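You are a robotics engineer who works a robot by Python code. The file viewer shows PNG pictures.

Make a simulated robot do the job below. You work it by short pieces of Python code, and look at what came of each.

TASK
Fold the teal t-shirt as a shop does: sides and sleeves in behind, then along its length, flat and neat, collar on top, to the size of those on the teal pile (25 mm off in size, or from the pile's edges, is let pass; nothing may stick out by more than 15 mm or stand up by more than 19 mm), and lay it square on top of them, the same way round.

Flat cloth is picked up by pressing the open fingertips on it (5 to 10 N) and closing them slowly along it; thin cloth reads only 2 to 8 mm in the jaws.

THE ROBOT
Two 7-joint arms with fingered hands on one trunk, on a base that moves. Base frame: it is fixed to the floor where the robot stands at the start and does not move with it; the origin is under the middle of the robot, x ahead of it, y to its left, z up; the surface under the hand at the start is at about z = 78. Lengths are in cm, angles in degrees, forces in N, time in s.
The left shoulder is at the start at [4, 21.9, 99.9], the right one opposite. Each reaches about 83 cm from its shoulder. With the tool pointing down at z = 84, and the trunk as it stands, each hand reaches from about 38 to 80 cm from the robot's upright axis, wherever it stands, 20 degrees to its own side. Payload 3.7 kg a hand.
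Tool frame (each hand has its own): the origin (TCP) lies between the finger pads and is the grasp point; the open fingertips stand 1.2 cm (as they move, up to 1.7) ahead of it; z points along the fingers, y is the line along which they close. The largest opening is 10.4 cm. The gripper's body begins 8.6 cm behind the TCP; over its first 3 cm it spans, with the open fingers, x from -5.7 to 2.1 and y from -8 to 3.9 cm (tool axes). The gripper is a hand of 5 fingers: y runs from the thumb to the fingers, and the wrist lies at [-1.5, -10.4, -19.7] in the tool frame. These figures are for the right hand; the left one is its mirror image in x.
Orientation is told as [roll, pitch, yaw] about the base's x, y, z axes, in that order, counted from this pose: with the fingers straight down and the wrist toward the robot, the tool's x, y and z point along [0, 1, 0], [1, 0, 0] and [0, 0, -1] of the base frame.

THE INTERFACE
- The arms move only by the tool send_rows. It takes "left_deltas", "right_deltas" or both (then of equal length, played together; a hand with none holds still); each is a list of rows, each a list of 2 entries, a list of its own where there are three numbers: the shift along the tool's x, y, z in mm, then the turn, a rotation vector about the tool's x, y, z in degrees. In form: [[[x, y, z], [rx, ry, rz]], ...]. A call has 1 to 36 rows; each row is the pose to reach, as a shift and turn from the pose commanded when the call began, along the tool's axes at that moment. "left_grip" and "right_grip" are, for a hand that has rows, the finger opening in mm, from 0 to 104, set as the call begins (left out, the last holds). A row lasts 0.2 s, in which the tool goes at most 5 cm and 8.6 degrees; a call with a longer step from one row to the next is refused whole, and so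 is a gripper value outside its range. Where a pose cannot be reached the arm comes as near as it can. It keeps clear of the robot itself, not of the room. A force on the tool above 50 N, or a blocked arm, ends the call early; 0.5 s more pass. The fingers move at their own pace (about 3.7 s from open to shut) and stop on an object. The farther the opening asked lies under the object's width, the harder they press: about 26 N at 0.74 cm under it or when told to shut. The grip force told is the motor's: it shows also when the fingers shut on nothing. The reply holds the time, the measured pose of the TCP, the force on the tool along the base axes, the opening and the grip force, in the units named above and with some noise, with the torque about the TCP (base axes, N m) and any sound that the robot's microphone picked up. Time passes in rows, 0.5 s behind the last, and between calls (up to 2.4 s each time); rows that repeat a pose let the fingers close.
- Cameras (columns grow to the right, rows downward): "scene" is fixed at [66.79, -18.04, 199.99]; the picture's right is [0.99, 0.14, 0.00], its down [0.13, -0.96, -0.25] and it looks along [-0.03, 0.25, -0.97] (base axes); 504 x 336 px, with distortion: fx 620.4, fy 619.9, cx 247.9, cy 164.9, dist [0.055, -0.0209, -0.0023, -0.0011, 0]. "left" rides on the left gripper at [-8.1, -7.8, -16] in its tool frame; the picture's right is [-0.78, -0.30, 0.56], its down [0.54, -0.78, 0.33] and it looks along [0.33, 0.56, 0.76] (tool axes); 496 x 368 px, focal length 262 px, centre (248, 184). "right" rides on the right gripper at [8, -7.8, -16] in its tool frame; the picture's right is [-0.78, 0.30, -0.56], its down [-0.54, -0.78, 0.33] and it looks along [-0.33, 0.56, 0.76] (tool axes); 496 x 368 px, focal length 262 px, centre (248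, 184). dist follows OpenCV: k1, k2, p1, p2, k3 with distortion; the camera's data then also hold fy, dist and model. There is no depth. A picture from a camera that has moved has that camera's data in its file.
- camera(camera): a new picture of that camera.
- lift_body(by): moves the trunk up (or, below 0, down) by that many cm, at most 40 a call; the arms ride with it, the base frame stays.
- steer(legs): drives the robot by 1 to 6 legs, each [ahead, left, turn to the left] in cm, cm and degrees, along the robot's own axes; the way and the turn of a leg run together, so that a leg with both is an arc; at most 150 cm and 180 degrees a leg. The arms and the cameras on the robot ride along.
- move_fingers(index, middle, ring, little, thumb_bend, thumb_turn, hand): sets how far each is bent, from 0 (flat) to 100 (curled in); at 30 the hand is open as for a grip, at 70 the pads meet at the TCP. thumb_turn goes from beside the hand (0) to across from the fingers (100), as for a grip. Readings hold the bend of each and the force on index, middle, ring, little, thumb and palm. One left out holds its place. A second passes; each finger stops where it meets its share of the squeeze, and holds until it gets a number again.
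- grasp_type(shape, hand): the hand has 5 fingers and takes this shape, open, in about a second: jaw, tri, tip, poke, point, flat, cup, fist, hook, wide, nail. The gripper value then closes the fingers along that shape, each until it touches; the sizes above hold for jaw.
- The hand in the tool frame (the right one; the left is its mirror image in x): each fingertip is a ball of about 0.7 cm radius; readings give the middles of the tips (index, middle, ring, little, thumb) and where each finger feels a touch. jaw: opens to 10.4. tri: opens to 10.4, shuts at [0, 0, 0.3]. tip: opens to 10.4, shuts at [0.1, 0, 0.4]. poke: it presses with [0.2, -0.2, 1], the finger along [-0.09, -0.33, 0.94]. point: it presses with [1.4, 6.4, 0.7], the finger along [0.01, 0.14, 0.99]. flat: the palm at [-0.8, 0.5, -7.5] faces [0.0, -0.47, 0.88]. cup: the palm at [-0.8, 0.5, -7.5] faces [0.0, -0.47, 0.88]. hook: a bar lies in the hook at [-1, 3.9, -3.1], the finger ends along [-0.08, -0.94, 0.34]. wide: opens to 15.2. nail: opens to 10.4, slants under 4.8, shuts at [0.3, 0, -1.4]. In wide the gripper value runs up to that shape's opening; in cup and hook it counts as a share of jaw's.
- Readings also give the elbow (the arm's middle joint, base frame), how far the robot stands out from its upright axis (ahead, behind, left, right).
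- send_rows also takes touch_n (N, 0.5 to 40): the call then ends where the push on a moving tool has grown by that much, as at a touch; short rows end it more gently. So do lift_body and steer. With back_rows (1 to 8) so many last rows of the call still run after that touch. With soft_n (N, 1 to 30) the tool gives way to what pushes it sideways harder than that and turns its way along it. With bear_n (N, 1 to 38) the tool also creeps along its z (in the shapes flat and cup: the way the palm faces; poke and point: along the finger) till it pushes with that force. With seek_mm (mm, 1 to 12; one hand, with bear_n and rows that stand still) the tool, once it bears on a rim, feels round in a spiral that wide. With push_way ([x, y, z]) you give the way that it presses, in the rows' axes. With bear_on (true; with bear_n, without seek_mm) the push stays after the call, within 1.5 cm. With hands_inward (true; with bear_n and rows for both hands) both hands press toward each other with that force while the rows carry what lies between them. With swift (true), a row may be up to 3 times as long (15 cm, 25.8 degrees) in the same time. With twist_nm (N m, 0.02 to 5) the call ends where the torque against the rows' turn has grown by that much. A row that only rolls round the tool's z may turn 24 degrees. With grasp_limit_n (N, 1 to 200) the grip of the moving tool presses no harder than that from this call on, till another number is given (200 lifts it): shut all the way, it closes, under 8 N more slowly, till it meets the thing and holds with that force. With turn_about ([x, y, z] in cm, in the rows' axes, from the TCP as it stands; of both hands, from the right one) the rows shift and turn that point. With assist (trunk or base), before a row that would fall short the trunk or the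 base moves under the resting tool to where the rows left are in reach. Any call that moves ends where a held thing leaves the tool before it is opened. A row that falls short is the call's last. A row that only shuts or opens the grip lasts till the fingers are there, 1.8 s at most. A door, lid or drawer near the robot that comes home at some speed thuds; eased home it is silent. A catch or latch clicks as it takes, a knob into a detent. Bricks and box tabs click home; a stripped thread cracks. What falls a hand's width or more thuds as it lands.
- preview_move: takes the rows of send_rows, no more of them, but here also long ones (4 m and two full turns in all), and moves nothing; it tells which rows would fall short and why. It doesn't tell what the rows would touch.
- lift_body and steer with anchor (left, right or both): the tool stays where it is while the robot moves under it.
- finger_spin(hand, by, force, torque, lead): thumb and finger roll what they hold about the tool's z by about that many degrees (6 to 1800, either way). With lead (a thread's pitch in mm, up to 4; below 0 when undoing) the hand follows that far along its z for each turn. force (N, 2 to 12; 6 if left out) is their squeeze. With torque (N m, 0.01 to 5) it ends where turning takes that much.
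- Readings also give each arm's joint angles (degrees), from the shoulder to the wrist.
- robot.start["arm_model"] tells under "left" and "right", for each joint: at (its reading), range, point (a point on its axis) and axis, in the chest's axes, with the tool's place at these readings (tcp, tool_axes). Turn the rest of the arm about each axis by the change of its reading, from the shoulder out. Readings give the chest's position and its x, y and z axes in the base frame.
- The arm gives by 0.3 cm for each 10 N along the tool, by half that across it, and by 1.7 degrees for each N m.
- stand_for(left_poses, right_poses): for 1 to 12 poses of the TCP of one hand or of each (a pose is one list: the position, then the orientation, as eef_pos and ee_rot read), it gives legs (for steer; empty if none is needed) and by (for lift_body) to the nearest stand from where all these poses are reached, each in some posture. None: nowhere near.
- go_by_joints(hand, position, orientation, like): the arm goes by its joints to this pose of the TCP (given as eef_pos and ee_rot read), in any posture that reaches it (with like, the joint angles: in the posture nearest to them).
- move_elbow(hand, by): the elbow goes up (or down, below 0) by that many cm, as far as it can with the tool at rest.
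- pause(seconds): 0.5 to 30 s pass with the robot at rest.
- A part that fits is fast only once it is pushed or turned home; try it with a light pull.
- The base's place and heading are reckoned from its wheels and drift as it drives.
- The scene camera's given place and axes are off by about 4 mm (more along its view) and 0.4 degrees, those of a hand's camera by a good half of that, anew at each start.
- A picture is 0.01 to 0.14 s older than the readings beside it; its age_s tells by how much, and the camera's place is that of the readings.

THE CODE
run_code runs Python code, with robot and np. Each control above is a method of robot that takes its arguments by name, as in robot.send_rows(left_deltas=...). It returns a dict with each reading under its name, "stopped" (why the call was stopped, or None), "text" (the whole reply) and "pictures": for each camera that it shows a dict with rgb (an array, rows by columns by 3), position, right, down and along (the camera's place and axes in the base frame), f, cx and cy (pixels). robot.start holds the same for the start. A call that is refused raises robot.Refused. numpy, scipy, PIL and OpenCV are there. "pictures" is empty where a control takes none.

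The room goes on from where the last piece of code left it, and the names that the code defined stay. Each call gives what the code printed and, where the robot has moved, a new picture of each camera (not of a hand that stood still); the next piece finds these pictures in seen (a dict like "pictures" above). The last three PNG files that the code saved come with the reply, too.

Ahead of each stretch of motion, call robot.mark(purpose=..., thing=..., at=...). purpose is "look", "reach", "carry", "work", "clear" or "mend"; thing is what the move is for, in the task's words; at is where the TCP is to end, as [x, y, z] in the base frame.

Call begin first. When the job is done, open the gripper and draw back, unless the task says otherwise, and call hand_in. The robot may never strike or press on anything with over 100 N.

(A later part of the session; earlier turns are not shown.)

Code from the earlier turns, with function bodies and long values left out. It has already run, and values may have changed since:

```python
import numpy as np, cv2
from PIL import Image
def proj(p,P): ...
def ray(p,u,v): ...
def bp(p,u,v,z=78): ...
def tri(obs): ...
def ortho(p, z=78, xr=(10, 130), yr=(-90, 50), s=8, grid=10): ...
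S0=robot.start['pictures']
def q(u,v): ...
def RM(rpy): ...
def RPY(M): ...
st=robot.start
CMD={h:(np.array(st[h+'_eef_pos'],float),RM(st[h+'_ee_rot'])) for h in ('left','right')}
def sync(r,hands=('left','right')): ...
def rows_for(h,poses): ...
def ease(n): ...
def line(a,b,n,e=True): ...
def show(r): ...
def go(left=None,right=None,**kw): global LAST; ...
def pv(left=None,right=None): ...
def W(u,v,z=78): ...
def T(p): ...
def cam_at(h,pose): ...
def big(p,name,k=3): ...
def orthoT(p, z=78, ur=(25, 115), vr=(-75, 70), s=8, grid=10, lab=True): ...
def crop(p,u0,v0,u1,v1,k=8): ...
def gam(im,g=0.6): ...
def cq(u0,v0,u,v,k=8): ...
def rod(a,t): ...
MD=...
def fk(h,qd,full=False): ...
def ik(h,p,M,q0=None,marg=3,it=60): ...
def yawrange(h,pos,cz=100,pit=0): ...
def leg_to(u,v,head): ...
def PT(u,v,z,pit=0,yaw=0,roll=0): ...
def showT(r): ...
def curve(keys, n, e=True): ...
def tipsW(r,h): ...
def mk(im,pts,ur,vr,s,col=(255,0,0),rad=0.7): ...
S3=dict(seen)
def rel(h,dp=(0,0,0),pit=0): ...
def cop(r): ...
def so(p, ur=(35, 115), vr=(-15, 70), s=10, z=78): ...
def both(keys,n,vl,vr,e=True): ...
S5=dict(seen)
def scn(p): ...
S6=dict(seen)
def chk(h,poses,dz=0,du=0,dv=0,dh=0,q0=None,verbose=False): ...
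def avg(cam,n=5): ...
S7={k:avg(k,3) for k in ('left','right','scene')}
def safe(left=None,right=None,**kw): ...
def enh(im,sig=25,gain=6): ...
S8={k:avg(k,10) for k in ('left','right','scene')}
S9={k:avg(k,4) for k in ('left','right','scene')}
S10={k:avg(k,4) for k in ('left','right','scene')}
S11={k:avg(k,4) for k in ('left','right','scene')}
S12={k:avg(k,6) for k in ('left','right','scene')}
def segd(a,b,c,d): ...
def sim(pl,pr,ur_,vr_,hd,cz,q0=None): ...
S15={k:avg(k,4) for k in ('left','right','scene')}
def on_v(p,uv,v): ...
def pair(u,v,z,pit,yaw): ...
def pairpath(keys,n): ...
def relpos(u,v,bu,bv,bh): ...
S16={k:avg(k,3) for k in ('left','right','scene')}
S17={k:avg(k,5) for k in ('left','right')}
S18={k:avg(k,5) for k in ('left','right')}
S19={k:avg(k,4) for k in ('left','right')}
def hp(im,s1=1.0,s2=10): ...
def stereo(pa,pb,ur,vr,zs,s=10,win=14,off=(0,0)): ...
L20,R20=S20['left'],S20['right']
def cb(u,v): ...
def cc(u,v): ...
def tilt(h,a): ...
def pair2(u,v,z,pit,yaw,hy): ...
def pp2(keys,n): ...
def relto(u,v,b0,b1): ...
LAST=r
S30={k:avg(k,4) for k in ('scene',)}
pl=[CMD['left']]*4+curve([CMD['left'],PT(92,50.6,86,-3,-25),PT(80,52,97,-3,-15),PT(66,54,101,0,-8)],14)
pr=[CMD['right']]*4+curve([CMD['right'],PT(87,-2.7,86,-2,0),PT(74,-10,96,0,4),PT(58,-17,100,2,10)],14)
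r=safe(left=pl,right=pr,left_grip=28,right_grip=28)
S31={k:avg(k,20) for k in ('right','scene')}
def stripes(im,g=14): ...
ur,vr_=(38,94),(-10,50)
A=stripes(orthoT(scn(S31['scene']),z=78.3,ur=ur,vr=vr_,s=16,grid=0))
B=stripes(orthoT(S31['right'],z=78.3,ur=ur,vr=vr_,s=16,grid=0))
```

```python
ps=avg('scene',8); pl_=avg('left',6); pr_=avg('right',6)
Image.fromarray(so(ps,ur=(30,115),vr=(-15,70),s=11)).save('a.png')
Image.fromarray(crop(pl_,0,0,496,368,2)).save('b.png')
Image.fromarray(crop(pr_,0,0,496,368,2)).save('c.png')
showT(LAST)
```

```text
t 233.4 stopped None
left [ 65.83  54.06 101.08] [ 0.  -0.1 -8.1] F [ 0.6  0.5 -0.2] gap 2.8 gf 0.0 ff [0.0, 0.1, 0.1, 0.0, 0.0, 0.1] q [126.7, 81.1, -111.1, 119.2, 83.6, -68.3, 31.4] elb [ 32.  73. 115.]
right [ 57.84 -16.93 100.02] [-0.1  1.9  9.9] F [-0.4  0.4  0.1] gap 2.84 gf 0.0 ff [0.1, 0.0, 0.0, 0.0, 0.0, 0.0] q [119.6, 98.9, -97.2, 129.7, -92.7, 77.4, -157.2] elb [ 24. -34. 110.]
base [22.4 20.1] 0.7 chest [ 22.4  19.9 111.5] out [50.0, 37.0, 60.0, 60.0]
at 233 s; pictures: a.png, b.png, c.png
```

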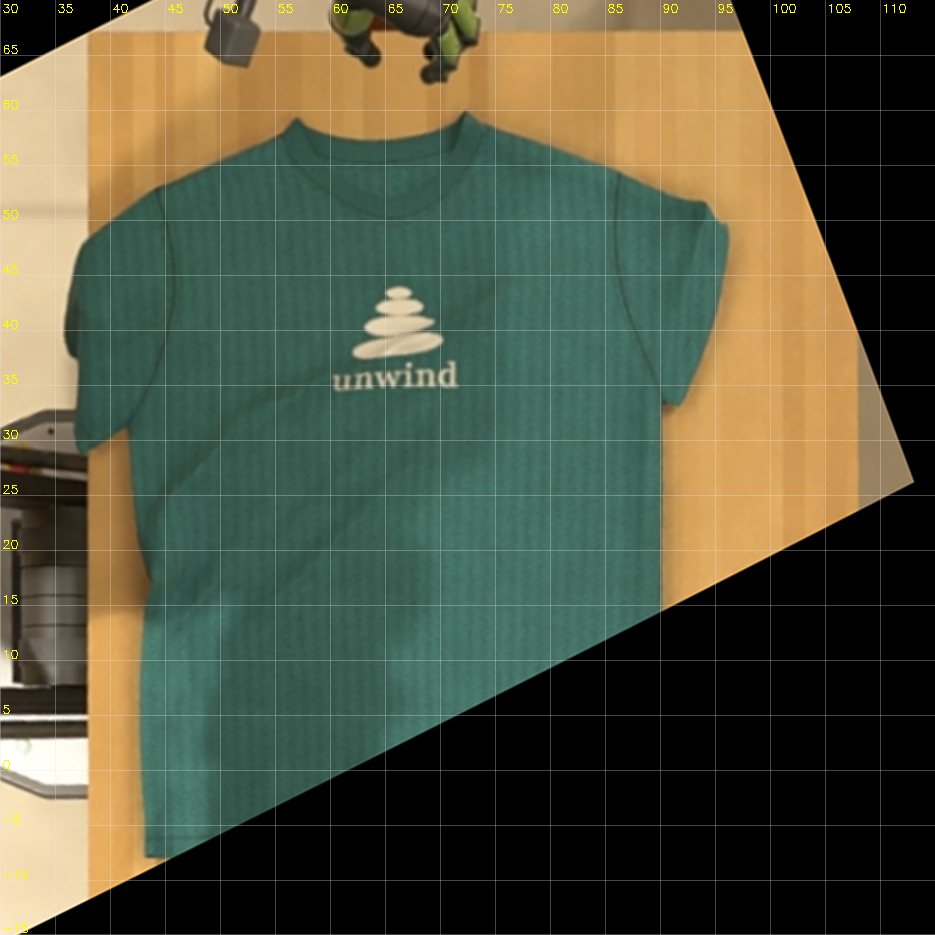

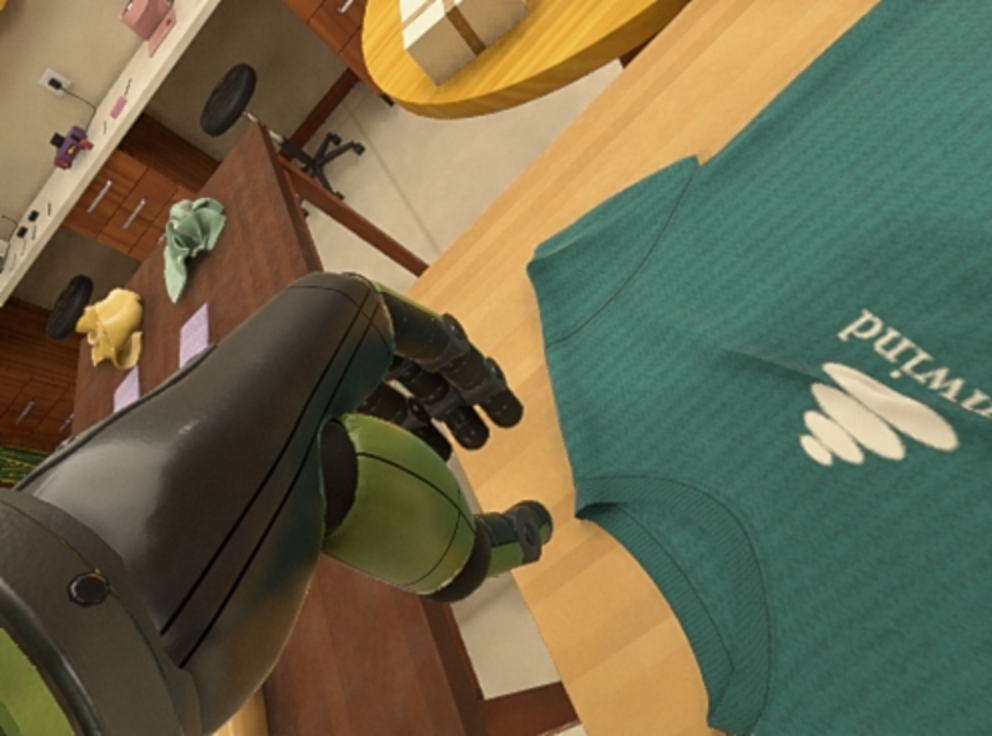

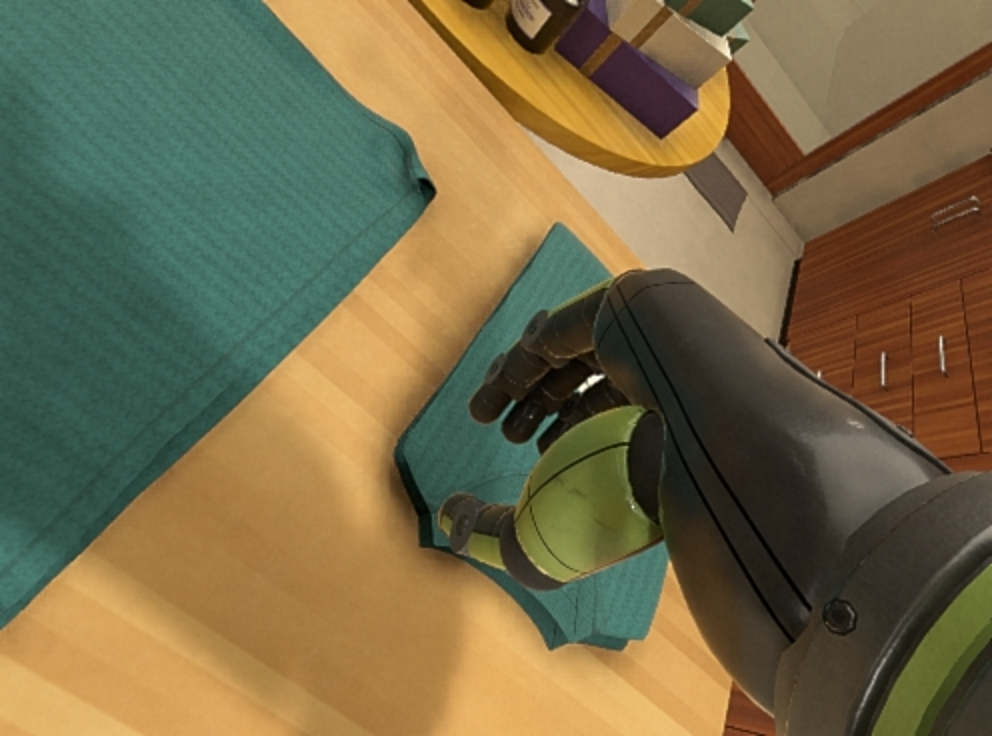

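```python
import os,glob
out=[]
for k,v in list(globals().items()):
    if k.startswith('_'): continue
    if isinstance(v,dict):
        if 'rgb' in v: out.append((k,'pic',v['rgb'].shape,T(v['position']).round(0).tolist()))
        elif 'pictures' in v: out.append((k,'reply',v.get('time'),list(v['pictures'].keys())))
        elif any(isinstance(x,dict) and 'rgb' in x for x in v.values()): out.append((k,'set',{kk:T(x['position']).round(0).tolist() for kk,x in v.items() if isinstance(x,dict) and 'rgb' in x}))
for o in out: print(o)
print(os.getcwd(), sorted(glob.glob('*')))
```

```text
('seen', 'set', {'scene': [69.0, 5.0, 200.0], 'right': [49.0, -10.0, 116.0], 'left': [57.0, 47.0, 117.0]})
('p', 'pic', (368, 496, 3), [64.0, -0.0, 120.0])
('S0', 'set', {'scene': [69.0, 5.0, 200.0], 'right': [39.0, 2.0, 120.0], 'left': [43.0, 27.0, 119.0]})
('sc', 'pic', (336, 504, 3), [69.0, 5.0, 200.0])
('L', 'pic', (368, 496, 3), [43.0, 27.0, 119.0])
('R', 'pic', (368, 496, 3), [39.0, 2.0, 120.0])
('st', 'reply', 0.0, ['scene', 'right', 'left'])
('LAST', 'reply', 233.4, [])
('r', 'reply', 233.4, [])
('P1', 'pic', (368, 496, 3), [51.0, -15.0, 125.0])
('sc1', 'pic', (336, 504, 3), [69.0, 5.0, 200.0])
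('Rr', 'pic', (368, 496, 3), [39.0, 2.0, 120.0])
('x', 'reply', None, [])
('S2', 'set', {'scene': [69.0, 5.0, 200.0], 'right': [51.0, -9.0, 125.0], 'left': [57.0, 33.0, 119.0]})
('S3', 'set', {'scene': [69.0, 5.0, 200.0], 'right': [51.0, -0.0, 100.0], 'left': [51.0, 45.0, 100.0]})
('S4', 'set', {'scene': [69.0, 5.0, 200.0], 'right': [51.0, 0.0, 95.0], 'left': [51.0, 45.0, 95.0]})
('S5', 'set', {'scene': [69.0, 5.0, 200.0], 'right': [64.0, -0.0, 120.0], 'left': [64.0, 45.0, 120.0]})
('S6', 'set', {'scene': [69.0, 5.0, 200.0], 'right': [35.0, -0.0, 93.0], 'left': [35.0, 45.0, 94.0]})
('pa', 'pic', (368, 496, 3), [35.0, -0.0, 93.0])
('S7', 'set', {'left': [31.0, 45.0, 94.0], 'right': [30.0, -0.0, 93.0], 'scene': [69.0, 5.0, 200.0]})
('S8', 'set', {'left': [37.0, 45.0, 104.0], 'right': [37.0, -0.0, 104.0], 'scene': [69.0, 5.0, 200.0]})
('sp', 'pic', (336, 504, 3), [70.0, 6.0, 200.0])
('S9', 'set', {'left': [61.0, 45.0, 98.0], 'right': [61.0, -0.0, 98.0], 'scene': [69.0, 5.0, 200.0]})
('S10', 'set', {'left': [35.0, 45.0, 124.0], 'right': [35.0, -0.0, 124.0], 'scene': [69.0, 5.0, 200.0]})
('S11', 'set', {'left': [67.0, 45.0, 99.0], 'right': [67.0, -0.0, 99.0], 'scene': [69.0, 5.0, 200.0]})
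('S12', 'set', {'left': [61.0, 45.0, 108.0], 'right': [61.0, -0.0, 108.0], 'scene': [69.0, 5.0, 200.0]})
('s8', 'pic', (336, 504, 3), [70.0, 6.0, 200.0])
('S13', 'set', {'left': [57.0, 29.0, 101.0], 'right': [52.0, 29.0, 100.0], 'scene': [69.0, 5.0, 200.0]})
('S14', 'set', {'left': [57.0, 30.0, 95.0], 'right': [52.0, 30.0, 96.0]})
('S15', 'set', {'left': [57.0, 32.0, 136.0], 'right': [52.0, 32.0, 136.0], 'scene': [69.0, 5.0, 200.0]})
('S16', 'set', {'left': [27.0, 30.0, 135.0], 'right': [25.0, 25.0, 135.0], 'scene': [69.0, 5.0, 200.0]})
('S17', 'set', {'left': [45.0, -30.0, 135.0], 'right': [45.0, -36.0, 135.0]})
('S18', 'set', {'left': [75.0, -29.0, 111.0], 'right': [75.0, -34.0, 111.0]})
('S19', 'set', {'left': [88.0, -29.0, 100.0], 'right': [88.0, -34.0, 100.0]})
('S20', 'set', {'left': [52.0, -7.0, 119.0], 'right': [51.0, -49.0, 121.0]})
('L20', 'pic', (368, 496, 3), [52.0, -7.0, 119.0])
('R20', 'pic', (368, 496, 3), [51.0, -49.0, 121.0])
('S21', 'set', {'left': [63.0, -31.0, 102.0], 'right': [59.0, -36.0, 101.0]})
('S22', 'set', {'left': [61.0, -31.0, 108.0], 'right': [58.0, -37.0, 108.0]})
('S23', 'set', {'left': [53.0, -29.0, 157.0], 'right': [52.0, -34.0, 157.0]})
('S24', 'set', {'right': [44.0, 3.0, 156.0]})
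('S25', 'set', {'left': [58.0, 56.0, 98.0], 'right': [47.0, 67.0, 98.0], 'scene': [69.0, 5.0, 200.0]})
('S26', 'set', {'left': [62.0, 57.0, 119.0], 'right': [48.0, 59.0, 119.0], 'scene': [69.0, 5.0, 200.0]})
('S27', 'set', {'left': [66.0, 44.0, 103.0], 'right': [64.0, 3.0, 105.0]})
('S28', 'set', {'left': [18.0, 48.0, 148.0], 'right': [20.0, 5.0, 145.0], 'scene': [69.0, 5.0, 200.0]})
('S29', 'pic', (336, 504, 3), [69.0, 5.0, 200.0])
('S30', 'set', {'scene': [69.0, 5.0, 200.0]})
('S31', 'set', {'right': [49.0, -10.0, 116.0], 'scene': [69.0, 5.0, 200.0]})
('ps', 'pic', (336, 504, 3), [69.0, 5.0, 200.0])
('pl_', 'pic', (368, 496, 3), [57.0, 47.0, 117.0])
('pr_', 'pic', (368, 496, 3), [49.0, -10.0, 116.0])
/workdir/runs/start0 ['a.png', 'b.png', 'c.png', 'now.json', 'o_left.png', 'o_right.png', 'o_scene.png', 'p1.png', 'p1o.png', 'pics', 'printed.txt', 's0_left.png', 's0_right.png', 's0_scene.png']
at 233 s; pictures: none, as the robot has not moved
```

```python
def grid(ims,cols):
    h=max(i.shape[0] for i in ims); w=max(i.shape[1] for i in ims)
    rows=(len(ims)+cols-1)//cols; G=np.zeros((rows*h,cols*w,3),np.uint8)
    for k,i in enumerate(ims): G[(k//cols)*h:(k//cols)*h+i.shape[0],(k%cols)*w:(k%cols)*w+i.shape[1]]=i
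    return G
Image.fromarray(grid([S12['scene']['rgb'],S15['scene']['rgb'],S16['scene']['rgb'],S15['left']['rgb'],S15['right']['rgb'],S16['left']['rgb'],S17['left']['rgb'],S17['right']['rgb'],S16['right']['rgb']],3)).save('a.png')
Image.fromarray(grid([S18['left']['rgb'],S18['right']['rgb'],S19['left']['rgb'],S19['right']['rgb'],L20['rgb'],R20['rgb']],2)).save('b.png')
Image.fromarray(np.hstack([so(S0['scene'],ur=(30,115),vr=(-15,70),s=8),so(S12['scene'],ur=(30,115),vr=(-15,70),s=8)])).save('c.png')
```

```text
at 233 s; pictures: a.png, b.png, c.png
```

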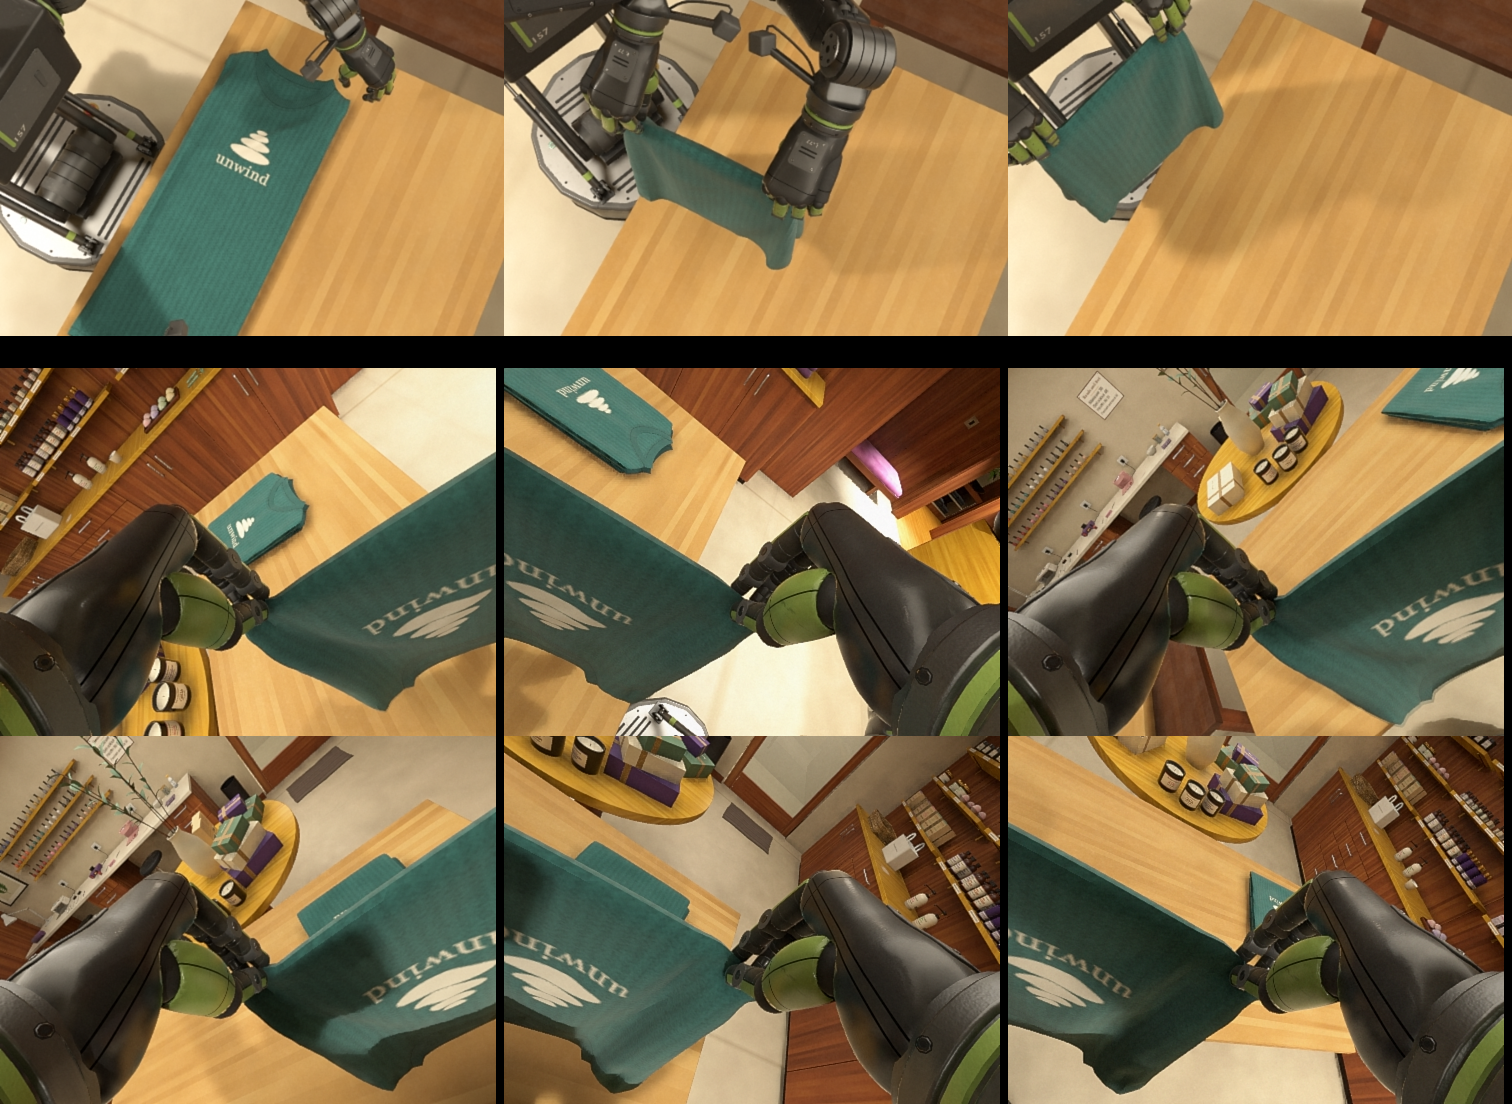

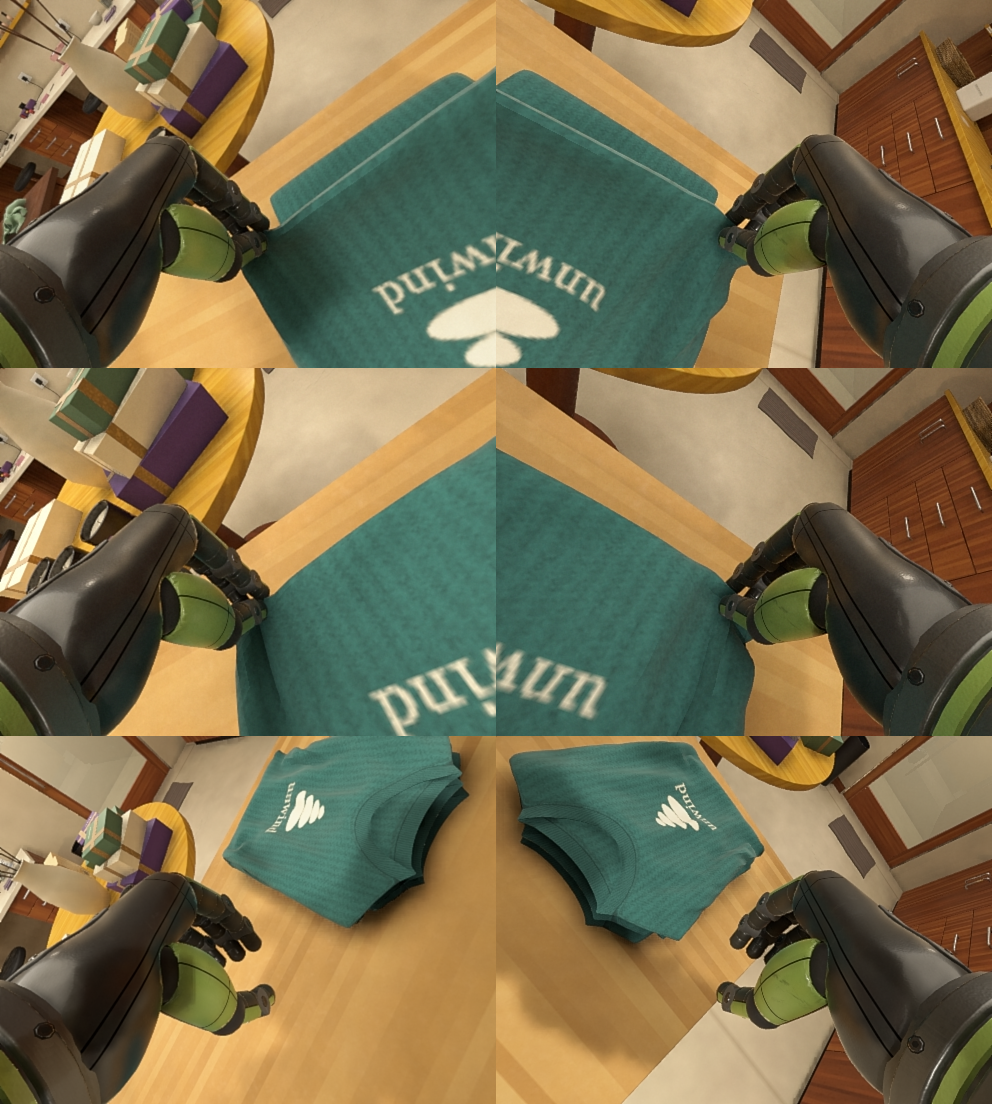

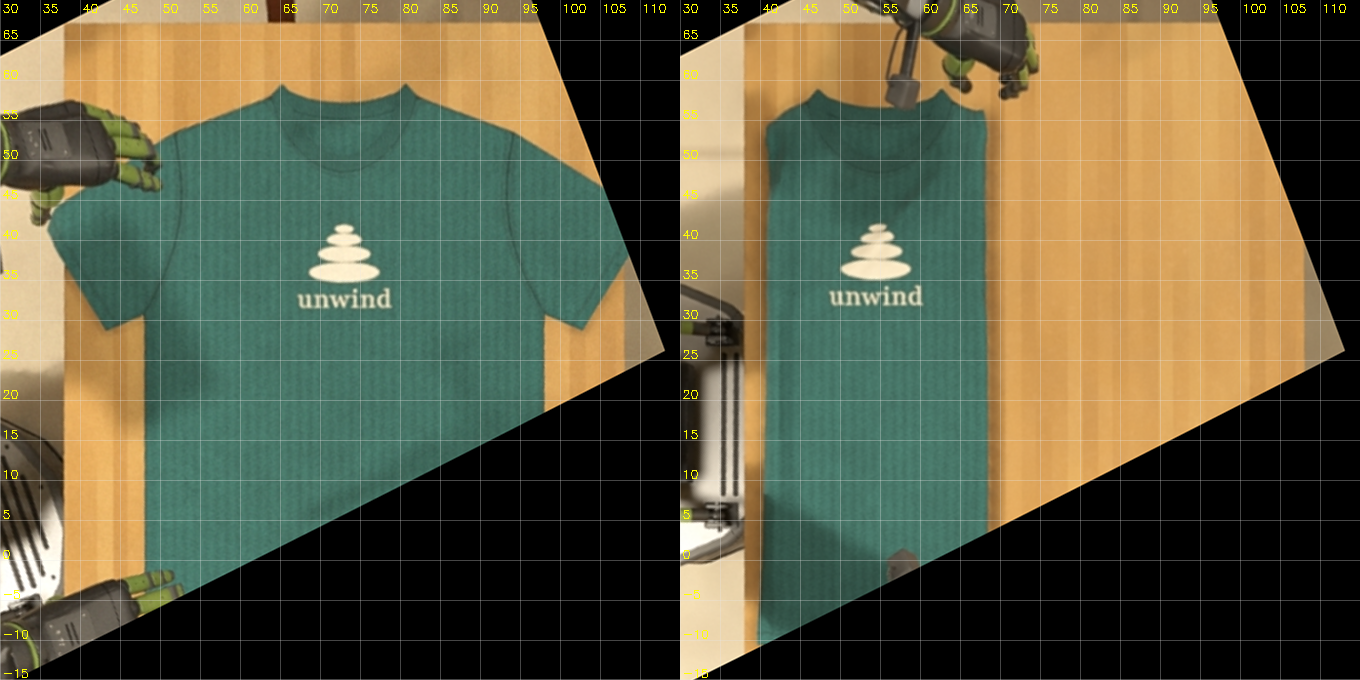

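```python
ims=[so(S[ 'scene'],ur=(25,110),vr=(-15,70),s=5) for S in (S3,S5,S6,S7,S8,S9,S10,S11)]
Image.fromarray(grid(ims,4)).save('a.png')
Image.fromarray(grid([S5['left']['rgb'],S5['right']['rgb'],S6['left']['rgb'],S6['right']['rgb'],S10['left']['rgb'],S10['right']['rgb'],S11['left']['rgb'],S11['right']['rgb'],S12['right']['rgb']],3)).save('b.png')
for nm in ['S3','S4','S5','S6','S7','S8','S9','S10','S11','S12','S13','S14','S15']:
    S=globals()[nm]
    for h in ('left','right'):
        c=S[h]; c0=S0[h]; A0=np.c_[c0['right'],c0['down'],c0['along']]; A=np.c_[c['right'],c['down'],c['along']]; D=A@A0.T
        p=c['position']+D@(np.array(st[h+'_eef_pos'])-c0['position']); M=D@RM(st[h+'_ee_rot'])
        print(nm,h,T(p).round(1),'tool z',T(M[:,2]).round(2),'y',T(M[:,1]).round(2),end=' | ')
    print()
```

```text
S3 left [58.7 53.  84.2] tool z [ 0. -0. -1.] y [1. 0. 0.] | S3 right [59.  -8.2 84.1] tool z [-0.  0. -1.] y [ 1. -0. -0.] | 
S4 left [59.  52.5 79.1] tool z [-0. -0. -1.] y [ 1.  0. -0.] | S4 right [59.3 -7.9 79.2] tool z [-0.  0. -1.] y [ 1.  0. -0.] | 
S5 left [ 74.3  52.6 105.8] tool z [ 0.17  0.   -0.99] y [ 0.99 -0.    0.17] | S5 right [ 74.2  -8.2 105.7] tool z [ 0.16 -0.   -0.99] y [0.99 0.   0.16] | 
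S6 left [49.  52.8 82.1] tool z [ 0.4  -0.   -0.92] y [0.92 0.   0.4 ] | S6 right [48.5 -8.3 81.8] tool z [ 0.4  -0.   -0.92] y [0.92 0.   0.4 ] | 
S7 left [44.  52.9 82.1] tool z [ 0.4   0.   -0.92] y [0.92 0.   0.4 ] | S7 right [43.6 -8.3 81.8] tool z [ 0.4   0.   -0.92] y [0.92 0.   0.4 ] | 
S8 left [47.7 52.9 89.9] tool z [ 0.17  0.   -0.98] y [0.98 0.   0.17] | S8 right [47.6 -8.3 89.8] tool z [ 0.17 -0.   -0.98] y [0.98 0.   0.17] | 
S9 left [68.3 53.3 82. ] tool z [-0.02  0.   -1.  ] y [ 1.    0.   -0.02] | S9 right [68.3 -8.2 82. ] tool z [-0.01 -0.   -1.  ] y [ 1.   -0.   -0.01] | 
S10 left [ 42.9  53.3 107.7] tool z [-0. -0. -1.] y [ 1. -0. -0.] | S10 right [ 42.9  -8.2 107.6] tool z [-0.01  0.   -1.  ] y [ 1.   -0.   -0.01] | 
S11 left [67.7 53.2 81.1] tool z [-0.43  0.01 -0.9 ] y [ 0.9   0.   -0.43] | S11 right [67.6 -8.2 81.1] tool z [-0.42 -0.   -0.91] y [ 0.91 -0.   -0.42] | 
S12 left [68.1 53.3 91.6] tool z [-0.07  0.   -1.  ] y [ 1.   -0.   -0.07] | S12 right [68.  -8.2 91.5] tool z [-0.08 -0.   -1.  ] y [ 1.   -0.   -0.08] | 
S13 left [65.3 21.7 84.5] tool z [-0.    0.02 -1.  ] y [ 0.   -1.   -0.02] | S13 right [43.6 21.8 84.5] tool z [ 0.    0.01 -1.  ] y [-0.   -1.   -0.01] | 
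S14 left [65.3 22.  79.2] tool z [ 0.01  0.01 -1.  ] y [ 0.01 -1.   -0.01] | S14 right [43.7 22.1 79.5] tool z [ 0.    0.01 -1.  ] y [ 0.   -1.   -0.01] | 
S15 left [ 65.4  22.1 120.9] tool z [ 0.   -0.14 -0.99] y [-0.   -0.99  0.14] | S15 right [ 43.5  22.  120.9] tool z [ 0.   -0.13 -0.99] y [-0.   -0.99  0.13] |
at 233 s; pictures: a.png, b.png
```

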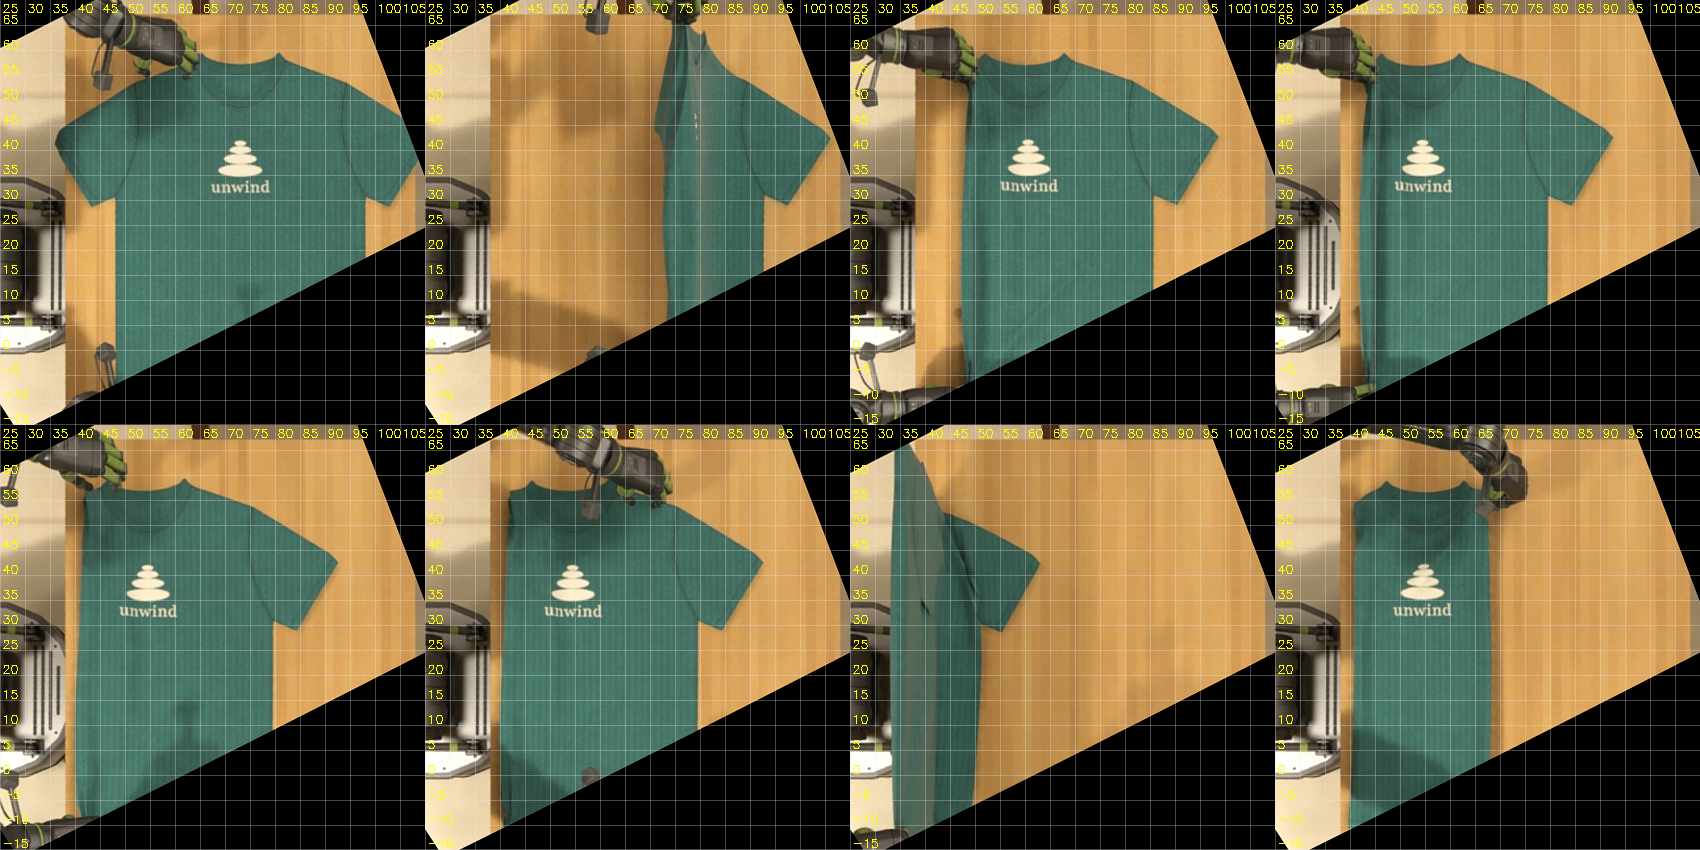

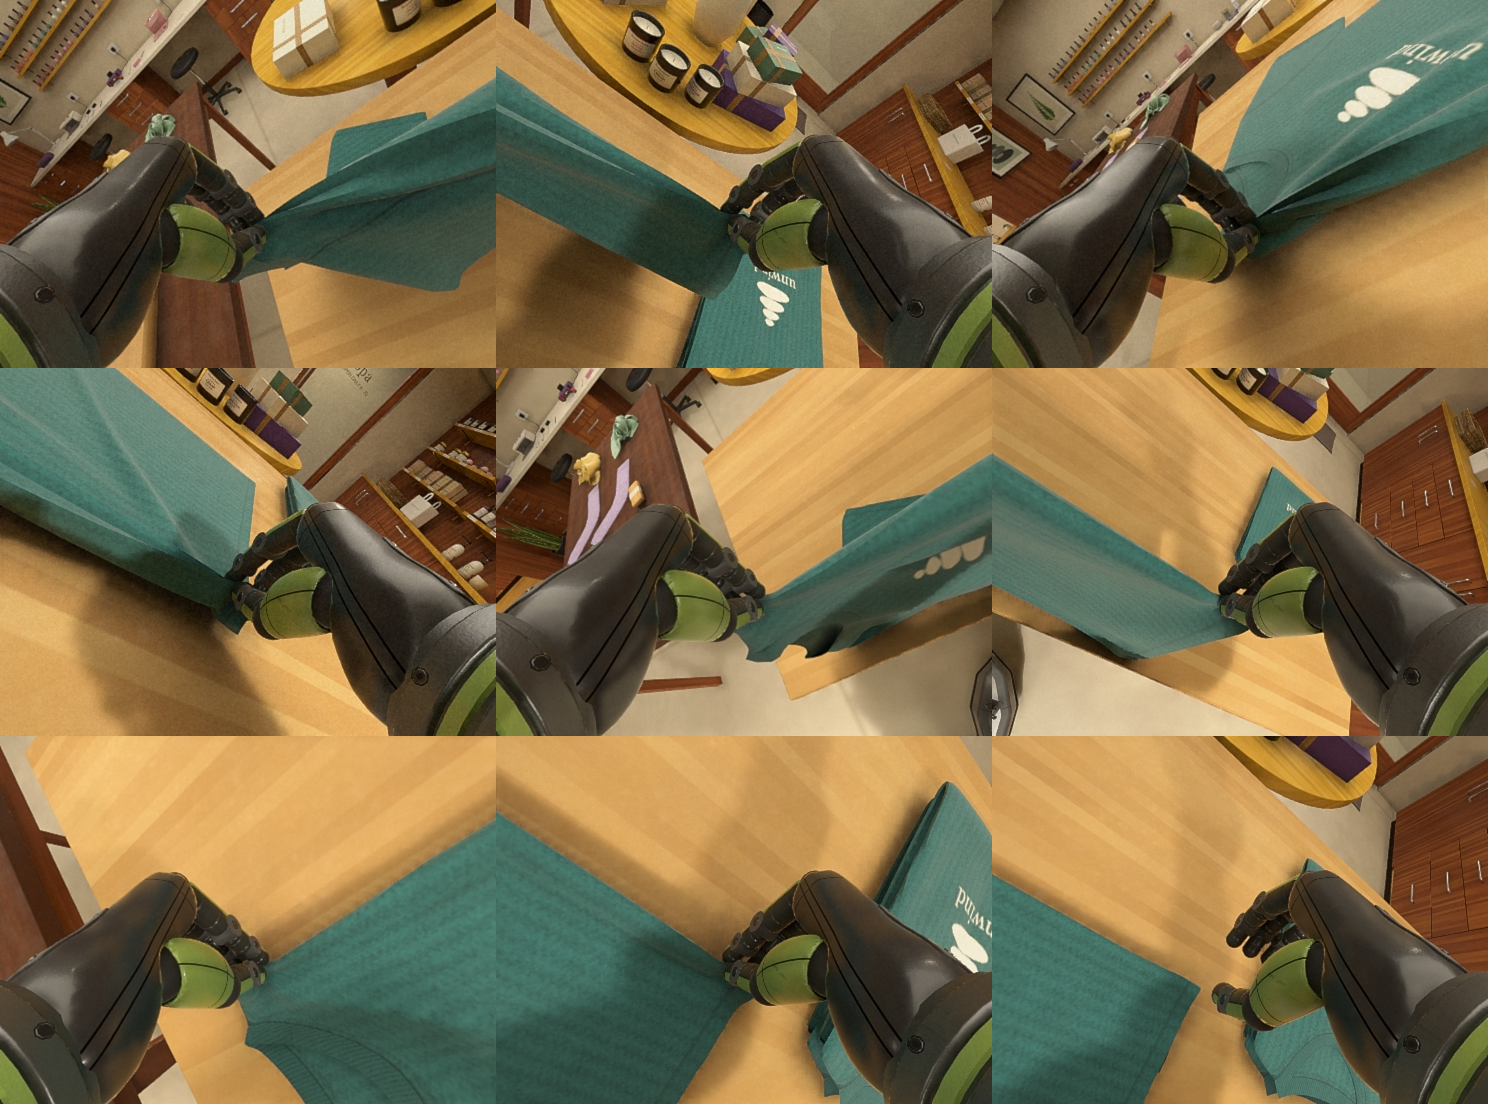

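```python
def path2(keysL,keysR,n):
    return curve([PT(*k) for k in keysL],n),curve([PT(*k) for k in keysR],n)
near=[(52.5,84,0),(52.5,79.2,1),(58,91,-3),(68,103,-8),(74,106,-10),(73,102.6,-12),(68,99.5,-14),(57,89,-20),(49,82,-24),(44,81.5,-24),(47.7,90,-10)]
far=[(68,82,1),(68,79.2,1),(64,90,0),(59.5,97,0),(52,104,0),(42.8,108,0),(42.9,104,3),(47.7,101,10),(56,91.2,21),(61.2,88,24),(67.6,81.6,25),(68,91.6,4)]
keys=near+far
PL=[PT(u,54,z,p) for u,z,p in keys]; PR=[PT(u,-7,z,p) for u,z,p in keys]
for ur_ in (2,5,7,10):
  for cz in (100,106,111.5):
    o,qs,G=sim(PL,PR,ur_,23,0,cz)
    print(ur_,cz,'err',o[:,0].max().round(2),o[:,1].max().round(2),'at',o[:,0].argmax(),o[:,1].argmax(),'marg',o[:,4].min().round(0),o[:,5].min().round(0))
print(MD['left']['rg'])
```

```text
2 100 err 3.76 1.21 at 22 21 marg 1.0 1.0
2 106 err 4.44 1.13 at 22 21 marg 1.0 1.0
2 111.5 err 4.72 1.34 at 22 21 marg 1.0 1.0
5 100 err 1.72 2.12 at 9 9 marg 1.0 1.0
5 106 err 0.05 0.43 at 9 9 marg 1.0 1.0
5 111.5 err 0.04 0.05 at 11 20 marg 7.0 1.0
7 100 err 2.95 3.39 at 9 9 marg 1.0 1.0
7 106 err 1.29 3.07 at 9 21 marg 1.0 1.0
7 111.5 err 0.05 0.05 at 10 6 marg 4.0 1.0
10 100 err 4.57 5.06 at 9 9 marg 1.0 1.0
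10 106 err 2.89 3.38 at 9 9 marg 1.0 1.0
10 111.5 err 0.11 0.46 at 10 9 marg 1.0 1.0
[[ -66.  170.]
 [ -23.  147.]
 [-147.  147.]
 [   2.  144.]
 [-164.  164.]
 [-115.  115.]
 [-172.  172.]]
at 233 s; pictures: none, as the robot has not moved
```

```python
robot.mark(purpose='reach',thing='teal t-shirt, near side at shoulder and hem',at=W(51.9,52.5,83).round(1).tolist())
lg=leg_to(6,23,0); print(lg)
r=robot.steer(legs=[lg]); LAST=r; sync(r); showT(r)
pl=line(CMD['left'],PT(51.9,52.6,83.5,0.8),8); pr=line(CMD['right'],PT(54.2,-4.9,83.5,0.8),8)
r=safe(pl,pr,left_grip=28,right_grip=28); showT(r)
A1={c:avg(c,4) for c in ('scene','left','right')}
ur=(30,100);vr=(-20,70)
im=so(A1['scene'],ur=ur,vr=vr,s=10)
for h in ('left','right'): mk(im,tipsW(r,h),ur,vr,10)
Image.fromarray(im).save('a.png')
i1=mk(orthoT(A1['left'],z=78.4,ur=(38,78),vr=(30,66),s=18,grid=5),tipsW(r,'left'),(38,78),(30,66),18)
i2=mk(orthoT(A1['right'],z=78.4,ur=(38,78),vr=(-14,22),s=18,grid=5),tipsW(r,'right'),(38,78),(-14,22),18)
Image.fromarray(np.hstack([i1,i2])).save('b.png')
```

```text
[-16.4, 3.0, -0.7]
t 235.3 stopped None
left [ 50.07  56.45 101.1 ] [ 0.  -0.2 -8.9] F [ 0.7  1.  -0.1] gap 2.8 gf 0.0 ff [0.0, 0.0, 0.0, 0.0, 0.0, 0.0] q [126.7, 81.0, -111.1, 119.2, 83.6, -68.3, 31.5] elb [ 16.  76. 115.]
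right [ 41.09 -14.38 100.04] [-0.1  1.8  9.1] F [-0.3 -0.  -0.2] gap 2.84 gf 0.1 ff [0.0, 0.0, 0.0, 0.1, 0.1, 0.0] q [119.6, 99.0, -97.2, 129.8, -92.7, 77.4, -157.2] elb [  8. -31. 110.]
base [ 6.3 22.8] -0.1 chest [  6.2  23.  111.5] out [50.0, 37.0, 60.0, 60.0]
t 237.5 stopped None
left [52.02 52.56 83.38] [ 0.2  0.9 -0.2] F [0.5 0.6 0. ] gap 2.8 gf 0.0 ff [0.1, 0.0, 0.0, 0.0, 0.0, 0.0] q [103.3, 70.0, -122.5, 120.6, 47.9, -51.5, 68.3] elb [ 23.  74. 113.]
right [54.35 -4.91 83.39] [-0.2  0.7  0.1] F [-0.4  0.2  0.2] gap 2.84 gf 0.1 ff [0.0, 0.0, 0.1, 0.0, 0.0, 0.0] q [95.5, 65.1, -113.0, 116.4, -131.3, 53.9, -112.2] elb [ 25. -27. 112.]
base [ 6.3 22.8] -0.1 chest [  6.4  23.  111.5] out [54.0, 37.0, 58.0, 57.0]
at 238 s; pictures: scene, right, left, a.png, b.png
```

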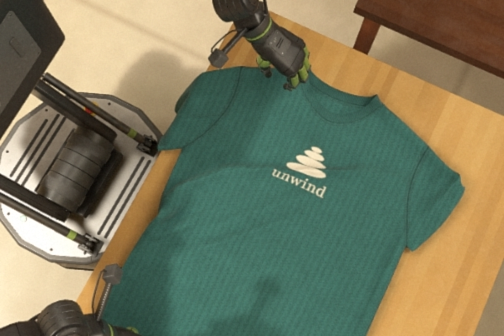

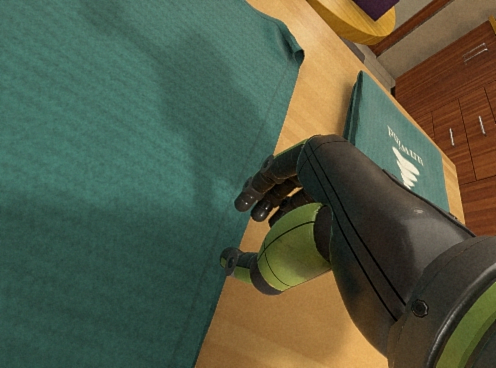

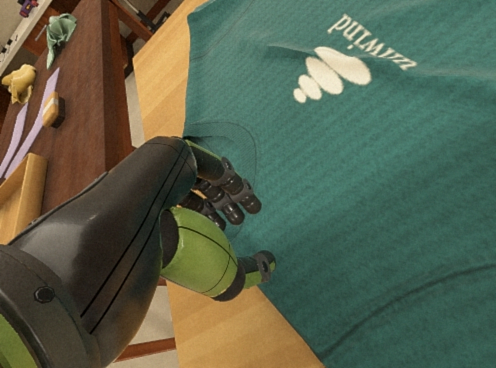

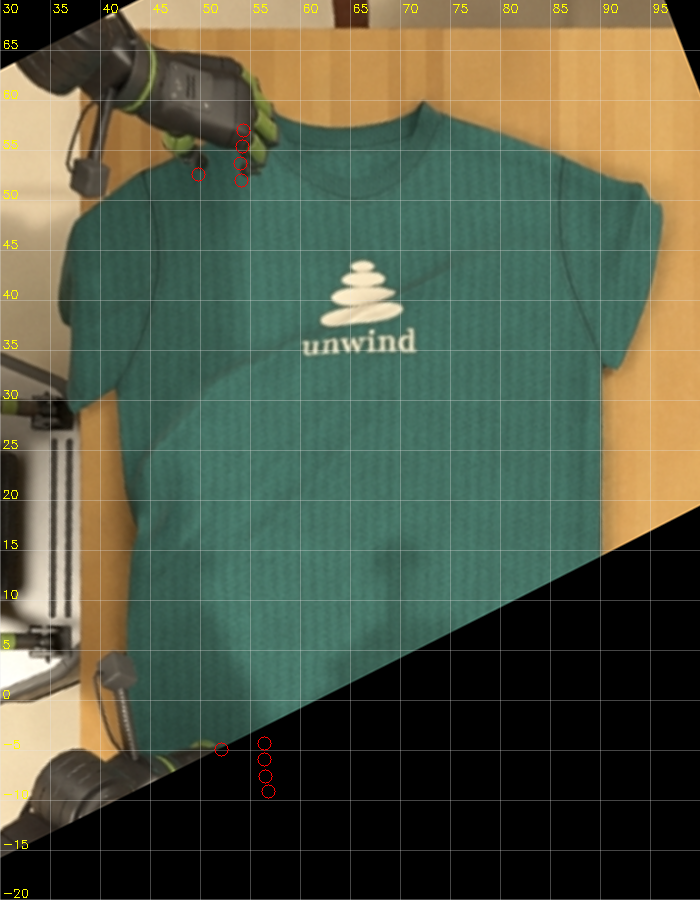

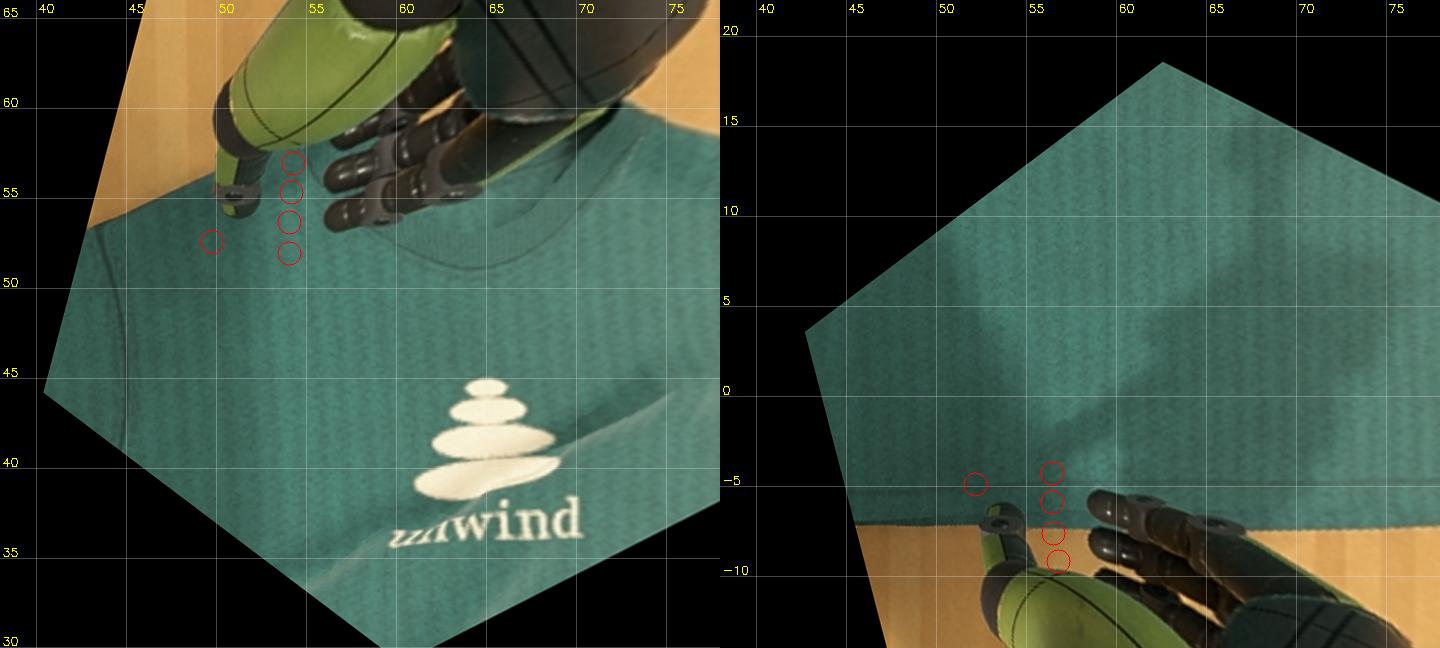

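```python
pl=line(CMD['left'],PT(51.3,53.2,79.9,0.8),4); pr=line(CMD['right'],PT(53.6,-4.4,79.9,0.8),4)
r=safe(pl,pr); 
r=go([CMD['left']]*7,[CMD['right']]*7,bear_n=7); showT(r); cop(r)
```

```text
t 240.8 stopped None
left [51.41 53.13 79.13] [ 0.2  0.4 -0.3] F [0.  0.9 7.2] gap 2.68 gf 0.0 ff [0.0, 0.0, 0.0, 0.0, 0.0, 0.0] q [95.8, 69.5, -122.9, 118.5, 38.7, -47.3, 73.6] elb [ 23.  74. 112.]
right [53.8  -4.39 79.23] [0.  0.5 0.1] F [0.3 0.2 7.4] gap 2.64 gf 0.0 ff [0.1, 0.1, 0.0, 0.1, 0.0, 0.0] q [88.9, 63.3, -113.6, 114.8, -139.4, 51.0, -106.3] elb [ 26. -27. 110.]
base [ 6.3 22.8] -0.1 chest [  6.2  23.  111.5] out [54.0, 37.0, 58.0, 57.0]
left cop u,v 0.3 -1.2 Fz 7.2
right cop u,v 1.6 -1.4 Fz 7.4
at 241 s; pictures: scene, right, left
```

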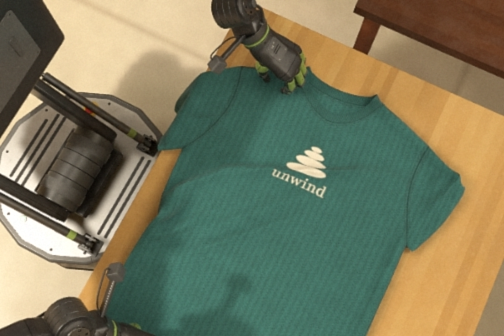

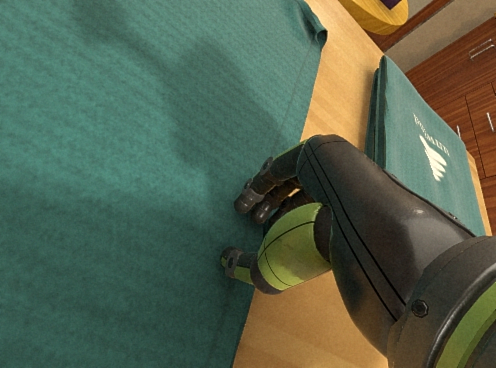

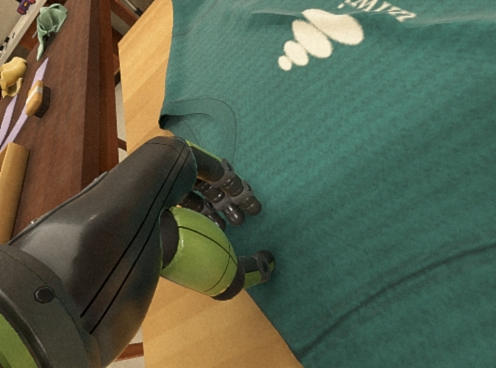

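```python
r=go([CMD['left']]*7,[tilt('right',-0.6)]*7,bear_n=7,left_grip=0,right_grip=0); showT(r); cop(r)
Image.fromarray(np.hstack([crop(r['pictures']['left'],190,150,350,320,4),crop(r['pictures']['right'],150,150,310,320,4)])).save('a.png')
```

```text
t 242.7 stopped None
left [51.43 53.13 79.18] [-0.1  0.6  0.2] F [0.2 0.9 6.4] gap 0.0 gf 26.2 ff [0.0, 0.1, 0.0, 0.0, 0.1, 0.1] q [95.8, 69.5, -122.8, 118.4, 39.1, -47.5, 73.8] elb [ 23.  74. 112.]
right [53.65 -4.32 79.25] [0.1 0.4 0. ] F [-1.5  0.1  6.5] gap 0.0 gf 26.3 ff [0.1, 0.1, 0.0, 0.1, 0.1, 0.1] q [88.8, 63.4, -113.6, 115.2, -139.7, 51.2, -106.0] elb [ 26. -27. 110.]
base [ 6.3 22.8] -0.1 chest [  6.2  23.  111.5] out [52.0, 37.0, 58.0, 57.0]
left cop u,v -0.4 -2.1 Fz 6.4
right cop u,v -0.3 -0.9 Fz 6.5
Traceback (most recent call last):
  File "code84", line 2, in <module>
    Image.fromarray(np.hstack([crop(r['pictures']['left'],190,150,350,320,4),crop(r['pictures']['right'],150,150,310,320,4)])).save('a.png')
                                    ~~~~~~~~~~~~~^^^^^^^^
KeyError: 'left'
at 243 s; pictures: scene, right, left
```

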